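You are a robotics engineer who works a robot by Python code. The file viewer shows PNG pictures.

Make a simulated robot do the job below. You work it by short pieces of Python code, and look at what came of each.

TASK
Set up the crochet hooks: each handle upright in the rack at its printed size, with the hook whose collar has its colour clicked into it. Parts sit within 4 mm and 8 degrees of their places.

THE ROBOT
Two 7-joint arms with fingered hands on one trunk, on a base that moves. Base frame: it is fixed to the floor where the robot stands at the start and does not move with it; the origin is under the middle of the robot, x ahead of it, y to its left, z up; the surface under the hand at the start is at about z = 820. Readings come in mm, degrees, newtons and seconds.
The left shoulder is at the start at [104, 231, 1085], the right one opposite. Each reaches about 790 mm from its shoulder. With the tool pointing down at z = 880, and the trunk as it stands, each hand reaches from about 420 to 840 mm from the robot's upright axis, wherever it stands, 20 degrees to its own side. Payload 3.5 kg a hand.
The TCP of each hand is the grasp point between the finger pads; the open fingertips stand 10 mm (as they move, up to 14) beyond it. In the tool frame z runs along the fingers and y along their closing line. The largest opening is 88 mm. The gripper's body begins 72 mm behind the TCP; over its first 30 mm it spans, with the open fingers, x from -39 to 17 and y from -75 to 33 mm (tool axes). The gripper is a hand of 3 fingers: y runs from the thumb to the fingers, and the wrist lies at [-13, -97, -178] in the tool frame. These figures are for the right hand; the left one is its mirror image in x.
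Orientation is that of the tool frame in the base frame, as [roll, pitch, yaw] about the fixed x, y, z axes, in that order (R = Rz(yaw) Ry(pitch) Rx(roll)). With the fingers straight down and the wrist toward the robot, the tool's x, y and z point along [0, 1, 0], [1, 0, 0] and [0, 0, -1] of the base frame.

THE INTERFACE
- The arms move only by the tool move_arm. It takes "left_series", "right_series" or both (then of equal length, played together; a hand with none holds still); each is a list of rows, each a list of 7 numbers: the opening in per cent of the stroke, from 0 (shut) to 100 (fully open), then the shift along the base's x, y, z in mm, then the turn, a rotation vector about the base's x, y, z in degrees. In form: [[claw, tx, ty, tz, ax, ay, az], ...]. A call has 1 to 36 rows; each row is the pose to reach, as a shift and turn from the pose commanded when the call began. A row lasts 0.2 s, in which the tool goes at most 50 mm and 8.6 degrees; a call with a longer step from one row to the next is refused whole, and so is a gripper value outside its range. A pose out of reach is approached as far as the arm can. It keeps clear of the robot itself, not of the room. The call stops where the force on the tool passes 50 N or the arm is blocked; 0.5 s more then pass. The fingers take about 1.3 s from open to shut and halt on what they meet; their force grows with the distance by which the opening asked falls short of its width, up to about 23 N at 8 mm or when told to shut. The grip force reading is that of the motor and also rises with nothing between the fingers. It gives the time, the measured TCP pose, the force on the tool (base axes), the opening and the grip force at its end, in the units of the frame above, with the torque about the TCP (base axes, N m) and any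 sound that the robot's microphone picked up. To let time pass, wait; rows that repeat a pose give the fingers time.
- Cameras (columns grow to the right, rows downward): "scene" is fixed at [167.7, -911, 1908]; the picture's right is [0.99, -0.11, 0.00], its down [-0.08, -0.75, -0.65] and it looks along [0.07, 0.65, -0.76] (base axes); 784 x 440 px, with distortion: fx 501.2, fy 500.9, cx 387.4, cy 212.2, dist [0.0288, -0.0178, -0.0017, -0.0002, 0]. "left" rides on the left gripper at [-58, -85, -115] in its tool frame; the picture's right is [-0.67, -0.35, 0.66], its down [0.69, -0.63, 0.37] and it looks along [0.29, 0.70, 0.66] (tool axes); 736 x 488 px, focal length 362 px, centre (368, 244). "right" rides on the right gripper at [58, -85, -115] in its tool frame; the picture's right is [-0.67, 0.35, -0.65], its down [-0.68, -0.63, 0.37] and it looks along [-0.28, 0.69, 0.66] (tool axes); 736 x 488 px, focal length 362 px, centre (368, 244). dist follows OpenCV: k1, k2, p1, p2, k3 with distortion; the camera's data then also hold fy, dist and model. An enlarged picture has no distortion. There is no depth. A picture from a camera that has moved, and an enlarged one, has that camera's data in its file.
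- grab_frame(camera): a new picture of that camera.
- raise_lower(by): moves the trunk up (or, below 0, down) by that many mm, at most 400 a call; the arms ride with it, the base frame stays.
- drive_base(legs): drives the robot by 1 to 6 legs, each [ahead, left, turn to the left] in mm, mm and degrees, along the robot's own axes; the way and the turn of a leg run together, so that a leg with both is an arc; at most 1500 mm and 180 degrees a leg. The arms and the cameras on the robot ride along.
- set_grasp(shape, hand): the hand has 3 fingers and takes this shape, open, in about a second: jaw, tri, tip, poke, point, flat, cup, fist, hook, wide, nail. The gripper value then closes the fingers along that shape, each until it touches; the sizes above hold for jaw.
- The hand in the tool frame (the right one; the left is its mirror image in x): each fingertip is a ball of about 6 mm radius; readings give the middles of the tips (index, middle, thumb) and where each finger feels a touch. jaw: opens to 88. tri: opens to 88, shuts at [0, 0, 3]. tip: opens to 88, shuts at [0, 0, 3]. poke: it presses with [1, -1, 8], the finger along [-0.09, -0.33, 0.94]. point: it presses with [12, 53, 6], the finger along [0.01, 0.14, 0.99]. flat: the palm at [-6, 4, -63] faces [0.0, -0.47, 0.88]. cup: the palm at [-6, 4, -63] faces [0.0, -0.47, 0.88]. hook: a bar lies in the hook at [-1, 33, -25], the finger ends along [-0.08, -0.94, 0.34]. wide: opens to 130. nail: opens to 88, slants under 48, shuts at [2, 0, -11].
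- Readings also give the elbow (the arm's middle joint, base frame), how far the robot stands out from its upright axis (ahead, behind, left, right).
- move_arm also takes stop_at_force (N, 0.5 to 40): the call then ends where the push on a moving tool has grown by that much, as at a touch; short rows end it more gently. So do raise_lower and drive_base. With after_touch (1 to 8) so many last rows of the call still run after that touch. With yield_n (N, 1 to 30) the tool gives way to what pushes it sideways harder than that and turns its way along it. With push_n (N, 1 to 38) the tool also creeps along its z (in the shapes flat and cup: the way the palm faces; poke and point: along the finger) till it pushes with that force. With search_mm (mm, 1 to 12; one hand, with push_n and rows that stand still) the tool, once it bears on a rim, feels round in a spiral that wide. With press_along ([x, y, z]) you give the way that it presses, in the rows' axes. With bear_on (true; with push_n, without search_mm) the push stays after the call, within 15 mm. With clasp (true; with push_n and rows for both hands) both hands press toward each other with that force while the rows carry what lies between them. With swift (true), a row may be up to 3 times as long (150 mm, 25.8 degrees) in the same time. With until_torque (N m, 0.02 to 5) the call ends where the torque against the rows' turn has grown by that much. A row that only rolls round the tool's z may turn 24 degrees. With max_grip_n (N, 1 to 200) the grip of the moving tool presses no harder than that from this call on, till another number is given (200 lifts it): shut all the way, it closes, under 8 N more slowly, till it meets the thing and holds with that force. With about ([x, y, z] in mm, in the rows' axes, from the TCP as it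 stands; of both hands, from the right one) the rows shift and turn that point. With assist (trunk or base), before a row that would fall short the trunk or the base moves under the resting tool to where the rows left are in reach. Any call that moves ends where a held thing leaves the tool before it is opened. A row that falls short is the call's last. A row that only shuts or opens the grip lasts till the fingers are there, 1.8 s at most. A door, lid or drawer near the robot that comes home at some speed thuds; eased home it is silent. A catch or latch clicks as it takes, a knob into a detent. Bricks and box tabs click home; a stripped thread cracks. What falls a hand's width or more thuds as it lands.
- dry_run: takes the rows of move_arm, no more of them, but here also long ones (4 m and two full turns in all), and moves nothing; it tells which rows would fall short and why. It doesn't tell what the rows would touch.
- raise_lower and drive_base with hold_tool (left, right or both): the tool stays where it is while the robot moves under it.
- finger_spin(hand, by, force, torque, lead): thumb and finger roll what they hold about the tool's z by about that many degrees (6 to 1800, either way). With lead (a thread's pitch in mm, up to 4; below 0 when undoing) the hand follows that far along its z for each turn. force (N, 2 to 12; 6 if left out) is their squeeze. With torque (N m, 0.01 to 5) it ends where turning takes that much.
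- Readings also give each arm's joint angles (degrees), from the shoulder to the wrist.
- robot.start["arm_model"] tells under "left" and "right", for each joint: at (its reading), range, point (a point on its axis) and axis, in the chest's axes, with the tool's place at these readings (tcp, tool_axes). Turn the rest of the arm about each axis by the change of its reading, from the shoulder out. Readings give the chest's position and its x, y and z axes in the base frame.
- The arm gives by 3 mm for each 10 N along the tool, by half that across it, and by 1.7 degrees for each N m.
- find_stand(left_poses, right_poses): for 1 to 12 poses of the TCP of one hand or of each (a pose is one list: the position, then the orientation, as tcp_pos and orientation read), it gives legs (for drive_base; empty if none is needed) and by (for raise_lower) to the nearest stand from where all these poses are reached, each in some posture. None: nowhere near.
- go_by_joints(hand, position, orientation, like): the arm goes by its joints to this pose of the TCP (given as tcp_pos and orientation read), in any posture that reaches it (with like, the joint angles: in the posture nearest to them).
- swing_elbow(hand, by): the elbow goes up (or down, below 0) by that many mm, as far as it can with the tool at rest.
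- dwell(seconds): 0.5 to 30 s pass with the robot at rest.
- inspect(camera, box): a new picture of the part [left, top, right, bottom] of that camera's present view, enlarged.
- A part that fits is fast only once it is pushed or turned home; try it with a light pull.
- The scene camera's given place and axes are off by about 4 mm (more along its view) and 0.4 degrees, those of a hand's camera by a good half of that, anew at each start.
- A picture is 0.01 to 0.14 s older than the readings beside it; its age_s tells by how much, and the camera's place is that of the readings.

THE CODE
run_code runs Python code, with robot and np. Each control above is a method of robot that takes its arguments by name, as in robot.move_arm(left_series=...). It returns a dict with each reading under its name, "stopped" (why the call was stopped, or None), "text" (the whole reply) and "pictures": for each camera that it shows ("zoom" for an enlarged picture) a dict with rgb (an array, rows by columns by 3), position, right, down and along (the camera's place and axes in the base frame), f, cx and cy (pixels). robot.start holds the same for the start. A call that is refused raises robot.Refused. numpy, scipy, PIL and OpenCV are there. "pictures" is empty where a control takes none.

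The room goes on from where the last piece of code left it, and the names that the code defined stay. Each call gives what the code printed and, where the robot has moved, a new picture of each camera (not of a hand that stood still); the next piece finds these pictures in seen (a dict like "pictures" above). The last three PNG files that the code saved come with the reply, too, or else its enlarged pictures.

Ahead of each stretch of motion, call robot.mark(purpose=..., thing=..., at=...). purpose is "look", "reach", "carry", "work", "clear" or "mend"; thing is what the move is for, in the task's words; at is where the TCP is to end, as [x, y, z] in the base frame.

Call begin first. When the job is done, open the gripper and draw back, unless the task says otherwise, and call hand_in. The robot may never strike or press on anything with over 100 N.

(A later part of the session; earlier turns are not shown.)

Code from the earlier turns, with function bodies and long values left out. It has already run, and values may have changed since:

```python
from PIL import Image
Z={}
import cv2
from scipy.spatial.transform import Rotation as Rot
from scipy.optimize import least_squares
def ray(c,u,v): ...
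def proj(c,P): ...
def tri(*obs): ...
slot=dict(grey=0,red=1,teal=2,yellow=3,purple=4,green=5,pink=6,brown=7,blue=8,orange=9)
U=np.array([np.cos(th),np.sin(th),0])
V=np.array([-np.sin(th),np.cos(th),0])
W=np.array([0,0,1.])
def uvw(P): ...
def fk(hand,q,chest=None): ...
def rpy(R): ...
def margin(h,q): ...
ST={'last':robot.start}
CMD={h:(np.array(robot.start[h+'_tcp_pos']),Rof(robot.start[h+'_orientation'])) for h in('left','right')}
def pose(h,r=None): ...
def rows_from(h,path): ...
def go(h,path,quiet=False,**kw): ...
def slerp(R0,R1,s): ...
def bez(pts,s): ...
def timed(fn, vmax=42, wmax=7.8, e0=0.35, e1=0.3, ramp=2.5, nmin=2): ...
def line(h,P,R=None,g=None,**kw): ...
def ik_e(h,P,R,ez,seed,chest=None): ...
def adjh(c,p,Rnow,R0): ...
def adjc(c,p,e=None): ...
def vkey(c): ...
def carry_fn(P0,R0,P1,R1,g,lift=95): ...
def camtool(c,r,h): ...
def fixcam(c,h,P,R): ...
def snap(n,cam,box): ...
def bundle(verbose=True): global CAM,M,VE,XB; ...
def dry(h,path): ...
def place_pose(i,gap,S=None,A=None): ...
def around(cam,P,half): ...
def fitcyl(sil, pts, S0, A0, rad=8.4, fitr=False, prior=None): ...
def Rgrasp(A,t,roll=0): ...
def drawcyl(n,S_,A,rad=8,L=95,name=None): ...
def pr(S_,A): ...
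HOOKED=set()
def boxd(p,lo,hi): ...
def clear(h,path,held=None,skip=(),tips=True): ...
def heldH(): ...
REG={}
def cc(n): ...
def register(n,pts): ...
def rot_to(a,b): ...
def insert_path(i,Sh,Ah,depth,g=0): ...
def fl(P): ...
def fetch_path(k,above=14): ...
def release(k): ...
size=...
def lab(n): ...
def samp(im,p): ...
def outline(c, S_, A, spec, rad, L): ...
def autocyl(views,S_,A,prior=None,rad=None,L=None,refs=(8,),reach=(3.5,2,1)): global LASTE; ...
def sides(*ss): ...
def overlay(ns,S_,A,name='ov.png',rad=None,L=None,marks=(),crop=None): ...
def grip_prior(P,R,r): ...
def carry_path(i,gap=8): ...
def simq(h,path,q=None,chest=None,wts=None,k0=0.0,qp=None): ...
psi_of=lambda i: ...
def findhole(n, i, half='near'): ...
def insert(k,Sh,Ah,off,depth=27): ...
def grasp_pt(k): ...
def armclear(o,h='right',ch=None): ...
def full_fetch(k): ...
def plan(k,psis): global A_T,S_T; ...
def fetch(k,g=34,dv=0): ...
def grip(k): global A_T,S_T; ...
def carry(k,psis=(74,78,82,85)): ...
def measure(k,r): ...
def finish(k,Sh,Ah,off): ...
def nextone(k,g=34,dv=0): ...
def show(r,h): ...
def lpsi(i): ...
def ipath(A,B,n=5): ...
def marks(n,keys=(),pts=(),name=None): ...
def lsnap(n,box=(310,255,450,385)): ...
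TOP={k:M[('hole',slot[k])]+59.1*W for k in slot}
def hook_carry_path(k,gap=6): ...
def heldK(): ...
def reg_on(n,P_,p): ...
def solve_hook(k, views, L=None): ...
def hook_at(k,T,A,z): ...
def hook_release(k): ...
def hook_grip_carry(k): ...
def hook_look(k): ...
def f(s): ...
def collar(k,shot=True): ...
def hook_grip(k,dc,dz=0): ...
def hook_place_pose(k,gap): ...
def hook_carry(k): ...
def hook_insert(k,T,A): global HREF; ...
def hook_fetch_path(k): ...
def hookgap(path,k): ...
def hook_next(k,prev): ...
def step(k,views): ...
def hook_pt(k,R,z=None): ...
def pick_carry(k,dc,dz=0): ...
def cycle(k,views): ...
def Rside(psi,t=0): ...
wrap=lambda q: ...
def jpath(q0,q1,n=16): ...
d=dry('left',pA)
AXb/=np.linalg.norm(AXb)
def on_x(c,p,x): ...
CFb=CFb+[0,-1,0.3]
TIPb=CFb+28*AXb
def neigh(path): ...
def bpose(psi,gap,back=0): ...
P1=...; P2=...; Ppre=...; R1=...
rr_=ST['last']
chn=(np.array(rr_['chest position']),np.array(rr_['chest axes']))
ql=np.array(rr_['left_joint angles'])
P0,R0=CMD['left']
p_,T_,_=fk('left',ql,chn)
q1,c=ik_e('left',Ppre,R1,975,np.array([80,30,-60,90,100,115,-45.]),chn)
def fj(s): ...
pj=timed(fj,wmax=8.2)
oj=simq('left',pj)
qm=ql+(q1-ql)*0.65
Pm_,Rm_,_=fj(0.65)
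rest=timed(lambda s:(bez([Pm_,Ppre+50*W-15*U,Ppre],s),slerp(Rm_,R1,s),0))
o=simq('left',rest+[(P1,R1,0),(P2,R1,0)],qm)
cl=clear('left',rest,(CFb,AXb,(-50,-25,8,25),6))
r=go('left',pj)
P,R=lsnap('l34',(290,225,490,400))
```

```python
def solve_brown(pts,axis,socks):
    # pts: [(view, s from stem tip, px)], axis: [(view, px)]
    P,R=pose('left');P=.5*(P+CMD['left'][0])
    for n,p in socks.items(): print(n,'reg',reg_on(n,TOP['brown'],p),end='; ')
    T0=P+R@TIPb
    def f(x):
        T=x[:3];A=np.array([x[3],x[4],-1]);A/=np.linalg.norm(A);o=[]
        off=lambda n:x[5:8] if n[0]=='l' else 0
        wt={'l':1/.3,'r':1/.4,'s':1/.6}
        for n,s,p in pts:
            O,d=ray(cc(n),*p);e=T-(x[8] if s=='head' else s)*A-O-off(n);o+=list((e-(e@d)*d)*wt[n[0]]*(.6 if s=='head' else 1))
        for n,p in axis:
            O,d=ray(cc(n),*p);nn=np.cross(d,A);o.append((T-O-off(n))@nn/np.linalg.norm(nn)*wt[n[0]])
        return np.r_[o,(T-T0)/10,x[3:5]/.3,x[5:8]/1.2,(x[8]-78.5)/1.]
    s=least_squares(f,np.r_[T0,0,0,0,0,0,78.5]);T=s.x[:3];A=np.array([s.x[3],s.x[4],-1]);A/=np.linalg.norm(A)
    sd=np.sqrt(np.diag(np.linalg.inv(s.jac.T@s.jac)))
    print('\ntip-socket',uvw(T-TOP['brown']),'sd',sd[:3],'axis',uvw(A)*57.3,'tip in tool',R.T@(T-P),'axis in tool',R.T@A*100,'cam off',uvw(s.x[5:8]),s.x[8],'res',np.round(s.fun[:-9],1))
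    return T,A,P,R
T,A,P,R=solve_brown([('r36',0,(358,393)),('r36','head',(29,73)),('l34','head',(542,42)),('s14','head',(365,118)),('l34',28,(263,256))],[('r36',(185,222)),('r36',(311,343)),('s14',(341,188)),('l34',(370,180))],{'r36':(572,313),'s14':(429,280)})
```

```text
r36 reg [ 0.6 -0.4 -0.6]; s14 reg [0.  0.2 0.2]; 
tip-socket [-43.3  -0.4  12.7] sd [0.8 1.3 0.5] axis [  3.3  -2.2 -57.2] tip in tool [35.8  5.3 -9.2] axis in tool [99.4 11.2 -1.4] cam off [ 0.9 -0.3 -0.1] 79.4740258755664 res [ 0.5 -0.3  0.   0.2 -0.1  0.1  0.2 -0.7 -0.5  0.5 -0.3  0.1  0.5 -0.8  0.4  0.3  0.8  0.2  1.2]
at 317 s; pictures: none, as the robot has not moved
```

```python
TIPb,AXb=R.T@(T-P),R.T@A
P0,R0=CMD['left'];P1,R1=bpose(1,5.5)
path=[(P0+(P1-P0)*[s,s,s*s],slerp(R0,R1,min(1,2*s)),0) for s in(.15,.4,.67,.88,1)]
print(neigh(path+[(P1-19*W,R1,0)]),dry('left',path+[(P1-21*W,R1,0)]))
r=go('left',path);print(r['left_fingertips'],r.get('left_touch'),np.round(uvw(np.array(r['left_elbow']))))
P,R=lsnap('l34',(290,225,490,400))
for n,cam,hf in(('r36','right',61),('s14','scene',65)): REG.pop(n,None);snap(n,cam,around(cam,TOP['brown']+32*W,hf))
for n in('l34','r36','s14'): print(n,np.round(proj(cc(n),[TOP['brown'],P+R@TIPb,P+R@(TIPb-28*AXb),P+R@(TIPb-79*AXb)])).tolist())
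```

```text
[('blue', (7.3, 5)), ('pink', (9.4, 2))] every row is in reach
t 319.1  uvw [ 762.5 -193.9  968.7] F [0.9, 0.0, -0.5] w 0.9 gf 5.5 q [61, 18, -41, 88, 110, 102, -44]
[[-2.5, 5.3, -10.4], [7.2, -1.7, -47.5], [-1.9, -8.4, -11.0]] [[-2.6, 0.9, -10.4], None, [-1.9, -4.2, -11.0]] [ 370. -112.  894.]
l34 [[122.0, 373.0], [144.0, 357.0], [268.0, 262.0], [541.0, 53.0]]
r36 [[473.0, 367.0], [461.0, 349.0], [374.0, 243.0], [201.0, 31.0]]
s14 [[369.0, 270.0], [374.0, 263.0], [398.0, 222.0], [443.0, 143.0]]
at 319 s; pictures: scene, left, 440_zoom.png, 441_zoom.png, 442_zoom.png
```

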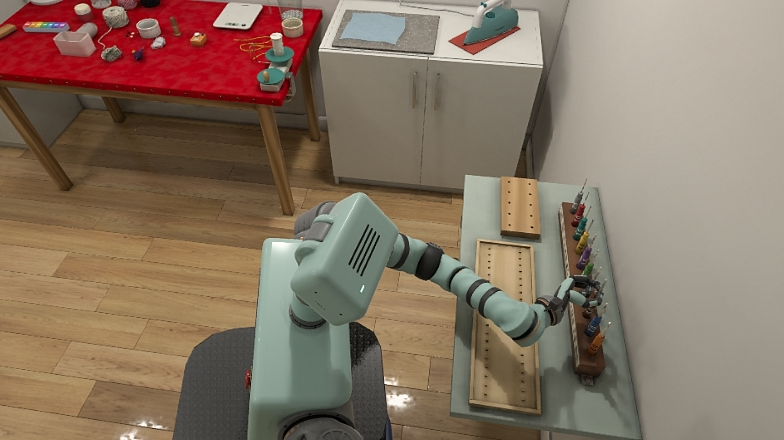

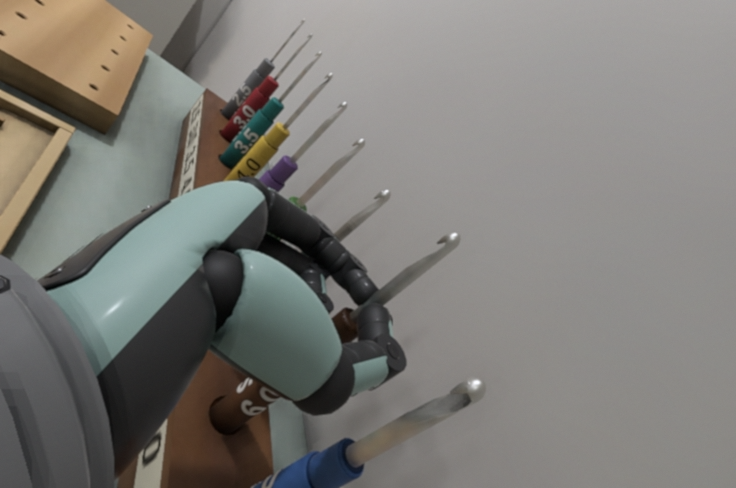

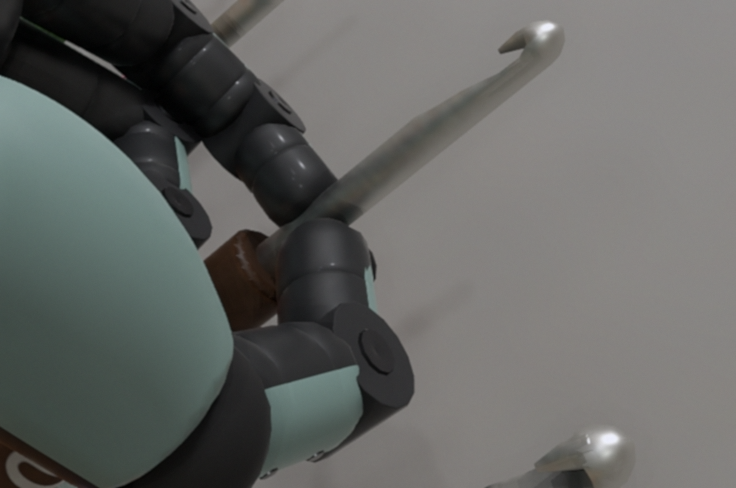

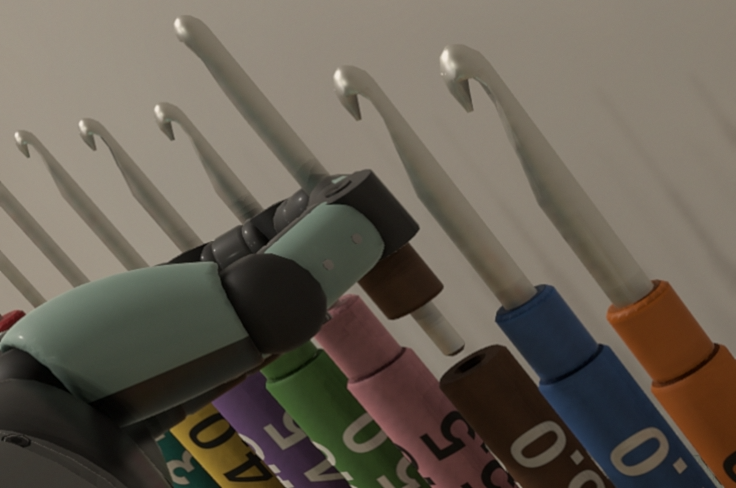

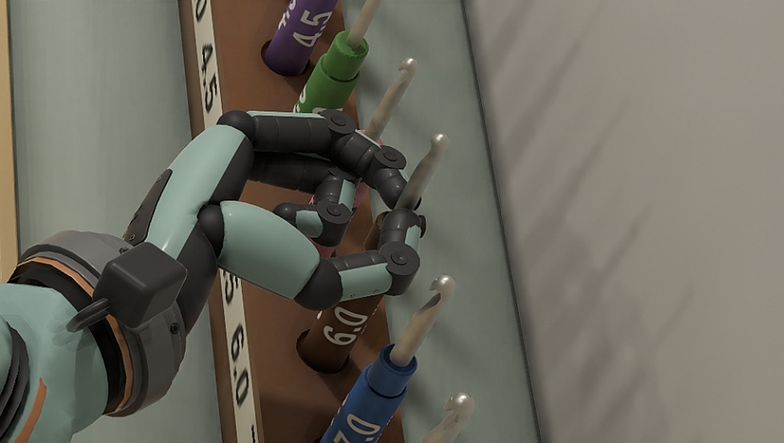

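```python
lsnap('l35',(185,350,335,450));H7=M[('hole',7)]
im=np.ascontiguousarray(Z['l35']['rgb']).copy();c=cc('l35')
for z,rr in((0,9.2),(0,7.8),(20,7.8),(35,7.8)):
    p=proj(c,[H7+z*W+rr*(np.cos(t)*U+np.sin(t)*V) for t in np.linspace(0,6.2832,40)]);cv2.polylines(im,[np.round((p-.5)*16).astype(np.int32)],False,(0,255,0),1,cv2.LINE_AA,4)
Image.fromarray((255*(im/255.)**.7).astype(np.uint8)).save('l35.png')
T,A,P,R=solve_brown([('r36',0,(455,347)),('r36','head',(189,28)),('l34','head',(542,42)),('s14','head',(439,142)),('l34',28,(263,256))],[('r36',(305,170)),('r36',(415,299)),('s14',(414,195)),('l34',(370,180))],{'r36':(468,365)})
```

```text
r36 reg [ 0.4 -0.4 -1. ]; 
tip-socket [0.3 0.2 4.7] sd [1.  1.3 0.5] axis [  0.7   0.1 -57.3] tip in tool [35.7  5.2 -9.5] axis in tool [99.3 12.  -0.4] cam off [ 0.6 -0.5 -0.5] 79.48470412027696 res [-0.1  0.1  0.2 -0.1  0.1 -0.   0.1 -0.5 -0.4  0.3 -0.5 -0.1  0.5 -1.   0.1 -0.7  0.2  1.2  1.2]
at 319 s; pictures: l35.png
```

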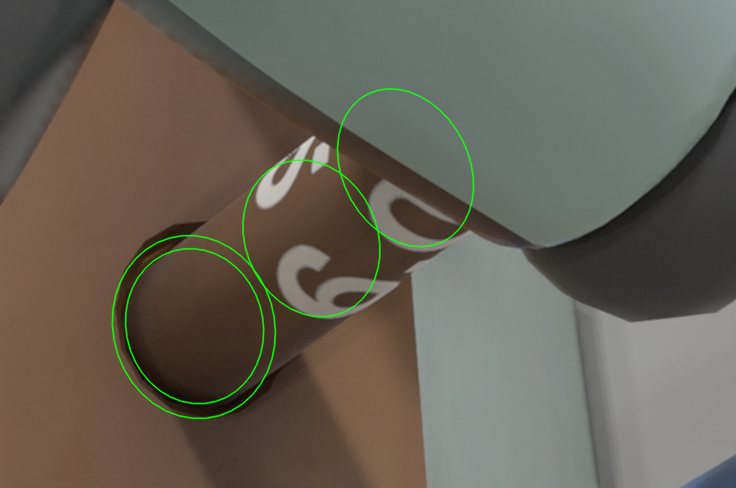

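```python
k='brown';HREF=CMD['left']
robot.mark(purpose='work',thing='brown hook',at=fl(hook_at(k,T,A,-13)[0]))
path=[hook_at(k,T,A,z) for z in(2.5,0,-2.5,-5.5,-8.5,-11,-13.2,-15)]
r=go('left',path,stop_at_force=7);print(r['left_fingertips'],r.get('left_touch'),'tip depth',round((pose('left')[0]-hook_at(k,T,A,0)[0])[2],1))
REG.pop('r36',None);snap('r36','right',around('right',TOP['brown']+22*W,61));
```

```text
t 321.2  uvw [ 762.1 -194.4  949.5] F [0.8, 0.0, 3.8] w 0.8 gf 5.4 q [60, 18, -43, 86, 110, 101, -41]
    ['heard: snap']
[[-2.5, 5.3, -10.4], [7.2, -1.7, -47.5], [-4.0, -9.5, -11.2]] [[-2.4, 1.0, -10.8], None, [-3.1, -4.9, -11.3]] tip depth -16.0
at 321 s; pictures: scene, left, 446_zoom.png
```

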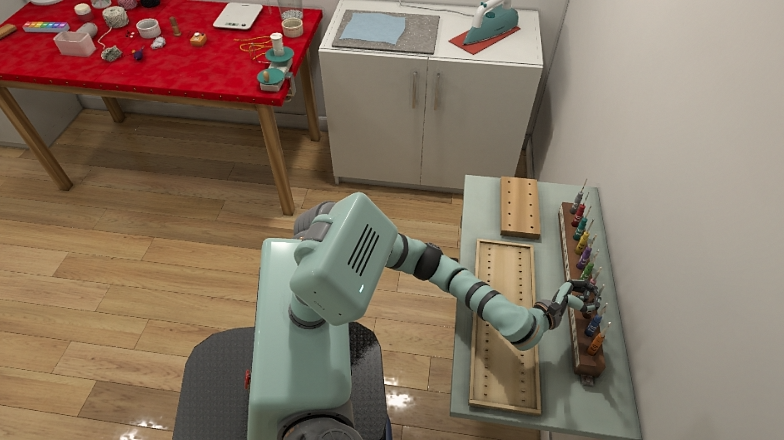

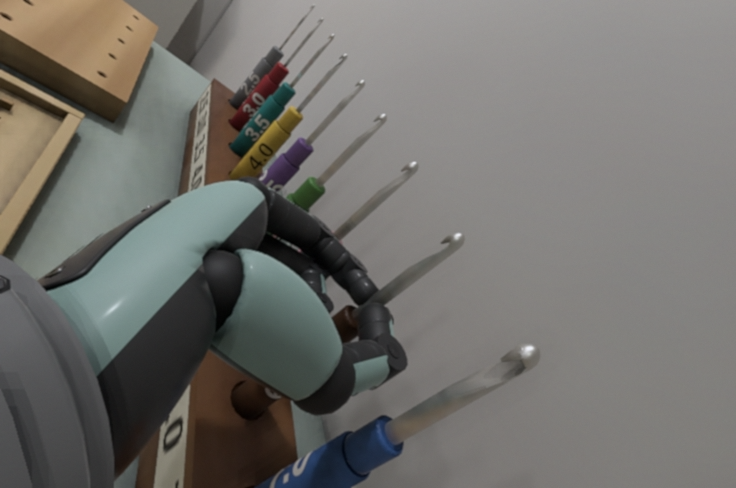

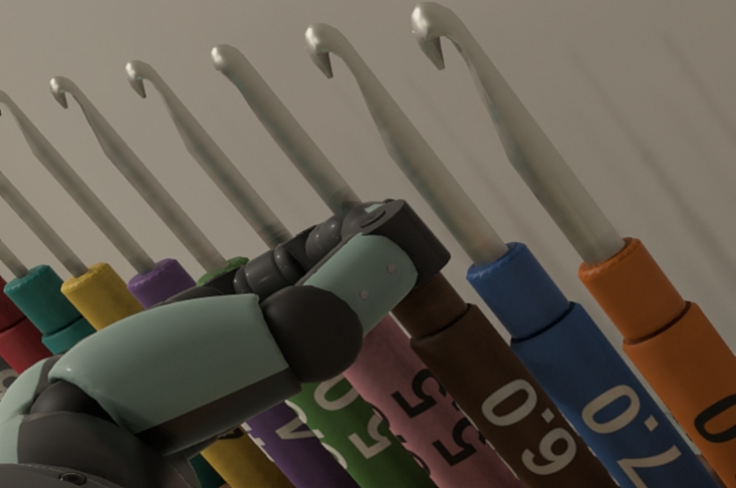

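```python
P0,R0=CMD['left'];h=R0[:,2]*[1,1,0];h/=np.linalg.norm(h);P0=P0+1*W
back=[(P0-b*h+z*W,R0,g) for b,z,g in((5,0,17),(15,1,17),(32,4,17),(55,14,30),(75,30,60),(88,46,90),(92,54,100))]
d=dry('left',[(P0,R0,17)]+back);print(d,np.round(simq('left',back)[-1]));assert d=='every row is in reach'
robot.mark(purpose='clear',thing='brown hook',at=fl(back[-1][0]))
r=go('left',[(P0,R0,17)]*3);print(r['left_fingertips'],r.get('left_touch'))
if not r.get('left_touch') and r['left_fingertips'][0][1]>10:
    r=go('left',back);HOOKED.add('brown')
for n in('r37','s15'): REG.pop(n,None)
snap('r37','right',[45,160,275,312]);snap('s15','scene',[530,170,650,385]);
```

```text
every row is in reach [ 53.  20. -39. 113.  99. 119. -67. 339. -96. 870.]
t 322.2  uvw [ 762.  -194.6  949.7] F [0.2, -1.4, 0.6] w 12.8 gf 0.0 q [60, 18, -43, 86, 110, 101, -42]
[[-2.2, 12.6, -10.6], [6.7, -3.9, -44.8], [-3.1, -13.2, -11.0]] None
t 324.1  uvw [ 670.7 -195.  1003.7] F [-0.1, -0.7, -0.2] w 69.1 gf 0.1 q [52, 20, -39, 114, 99, 118, -66]
at 324 s; pictures: scene, left, 451_zoom.png, 452_zoom.png
```

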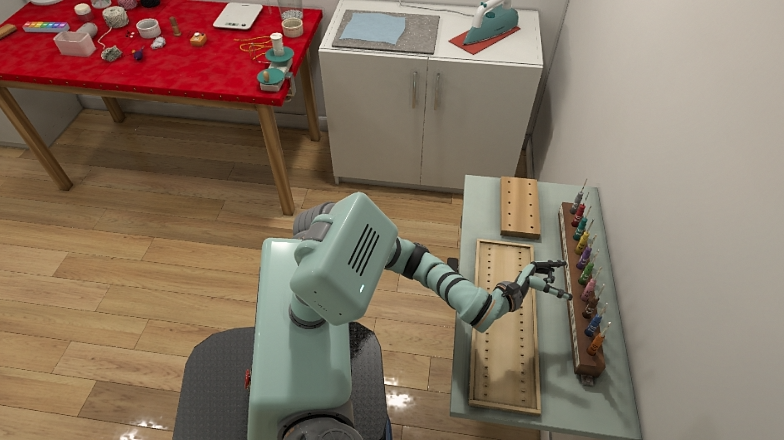

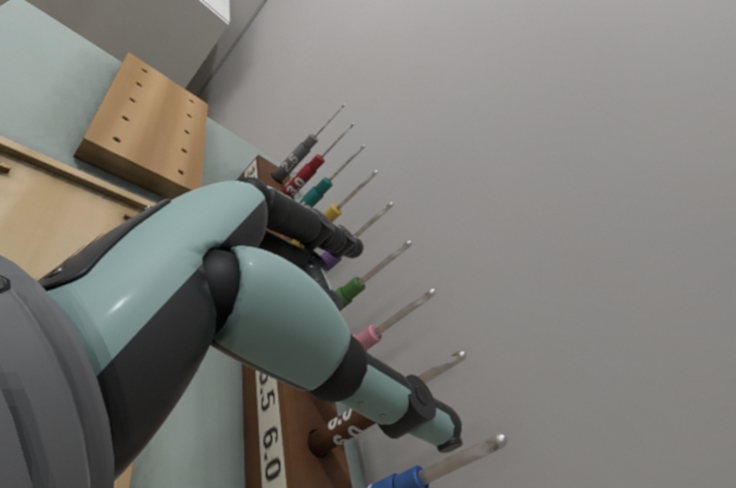

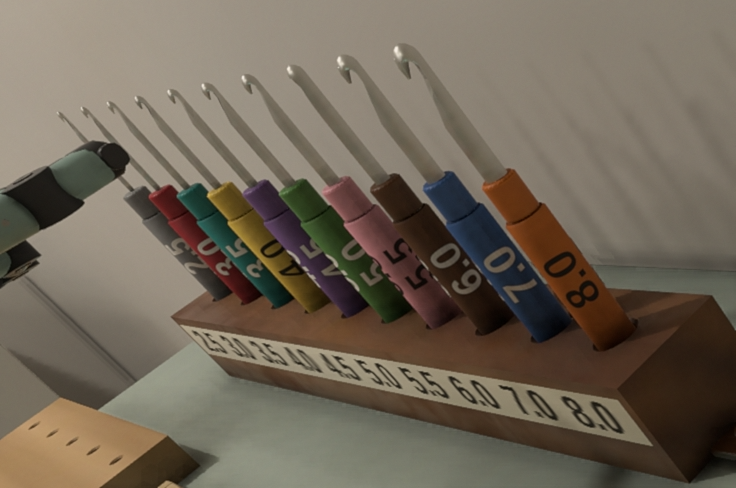

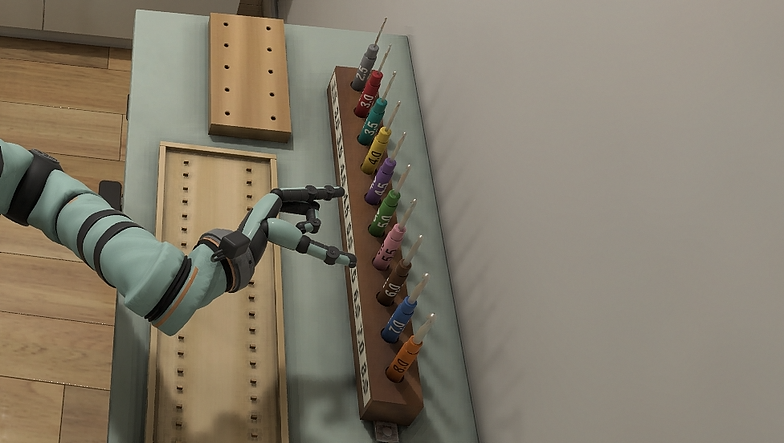

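```python
rh=[(60,114),(83,110),(110,104),(138,100),(172,94),(206,87),(247,80),(294,72),(345,63),(404,53)]
sh=[(385,20),(389,46),(394,73),(399,102),(405,133),(409,165),(414,200),(420,236),(426,275),(432,316)]
for k in sorted(slot,key=slot.get):
    i=slot[k];p,e=tri((cc('r37'),*rh[i]),(cc('s15'),*sh[i]));d=uvw(p-M[('hole',i)])
    print(k,size[k],'head over its hole',d,'lean %.1f'%np.degrees(np.arctan2(np.hypot(*d[:2]),d[2]+18)),e)
snap('r38','right',[70,195,192,276]);snap('s16','scene',[470,160,620,260]);marks('s16',[('free',j) for j in(0,1,2,6)])
Image.fromarray(Z['r38']['rgb']).save('r38.png')
```

```text
grey 2.5 head over its hole [ -1.7  -6.3 129.7] lean 2.5 [0.1 0.1]
red 3.0 head over its hole [ -1.9  -4.5 129.5] lean 1.9 [0.1 0.1]
teal 3.5 head over its hole [ -1.   -2.4 129.4] lean 1.0 [0.2 0.2]
yellow 4.0 head over its hole [ -0.9  -0.9 128.9] lean 0.5 [0.3 0.3]
purple 4.5 head over its hole [  0.1  -0.1 128.4] lean 0.1 [0.6 0.6]
green 5.0 head over its hole [ -0.7   0.5 128.5] lean 0.3 [0.1 0.1]
pink 5.5 head over its hole [ -1.   -0.1 128.1] lean 0.4 [0.2 0.2]
brown 6.0 head over its hole [ -0.4   0.9 127.4] lean 0.4 [0.3 0.3]
blue 7.0 head over its hole [ -0.7   0.2 127.3] lean 0.3 [0.2 0.2]
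orange 8.0 head over its hole [ -1.1   0.  126.9] lean 0.4 [0.2 0.2]
at 325 s; pictures: s16.png, r38.png
```

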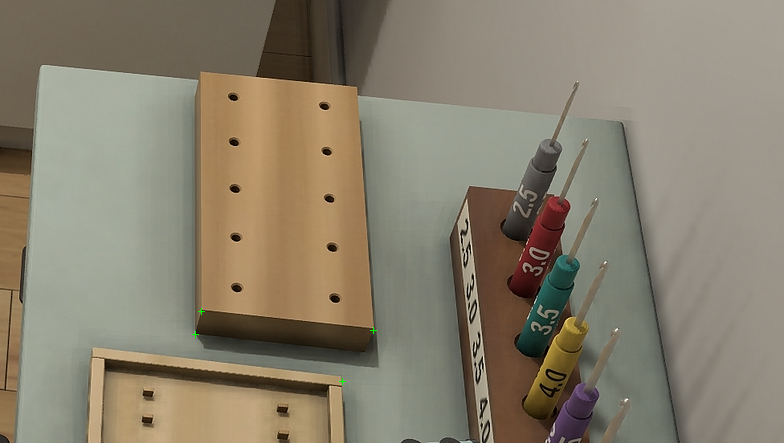

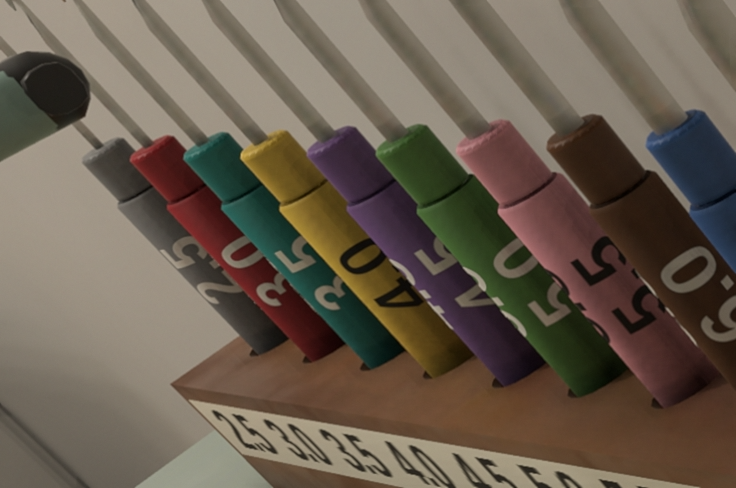

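```python
lsnap('l40',(250,90,400,210));c=cc('l40');im=np.ascontiguousarray(Z['l40']['rgb']).copy()
for i in range(4):
    p=proj(c,[M[('hole',i)],M[('hole',i)]+128*W]);cv2.line(im,tuple(np.round((p[0]-.5)*16).astype(int).tolist()),tuple(np.round((p[1]-.5)*16).astype(int).tolist()),(0,255,0),1,cv2.LINE_AA,4)
Image.fromarray(im).save('l40.png');print('px per mm',c['f']/((TOP['grey']-c['position'])@c['along']))
```

```text
px per mm 3.280687599474681
at 325 s; pictures: l40.png
```

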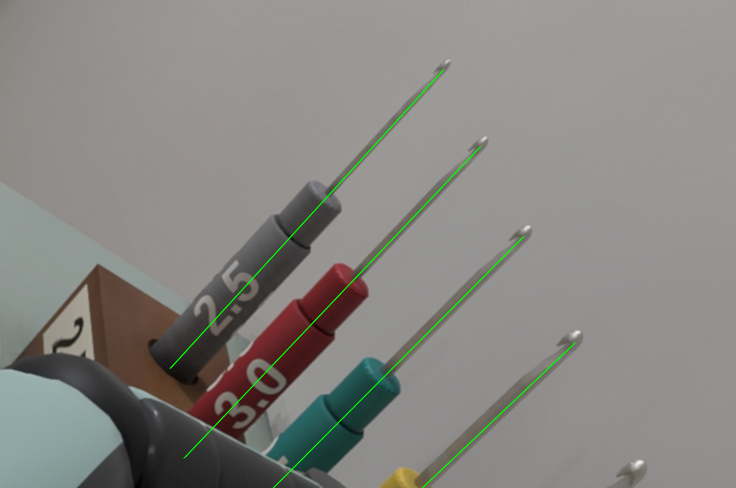

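Request:
hand_in()

```text
Handed in.
```

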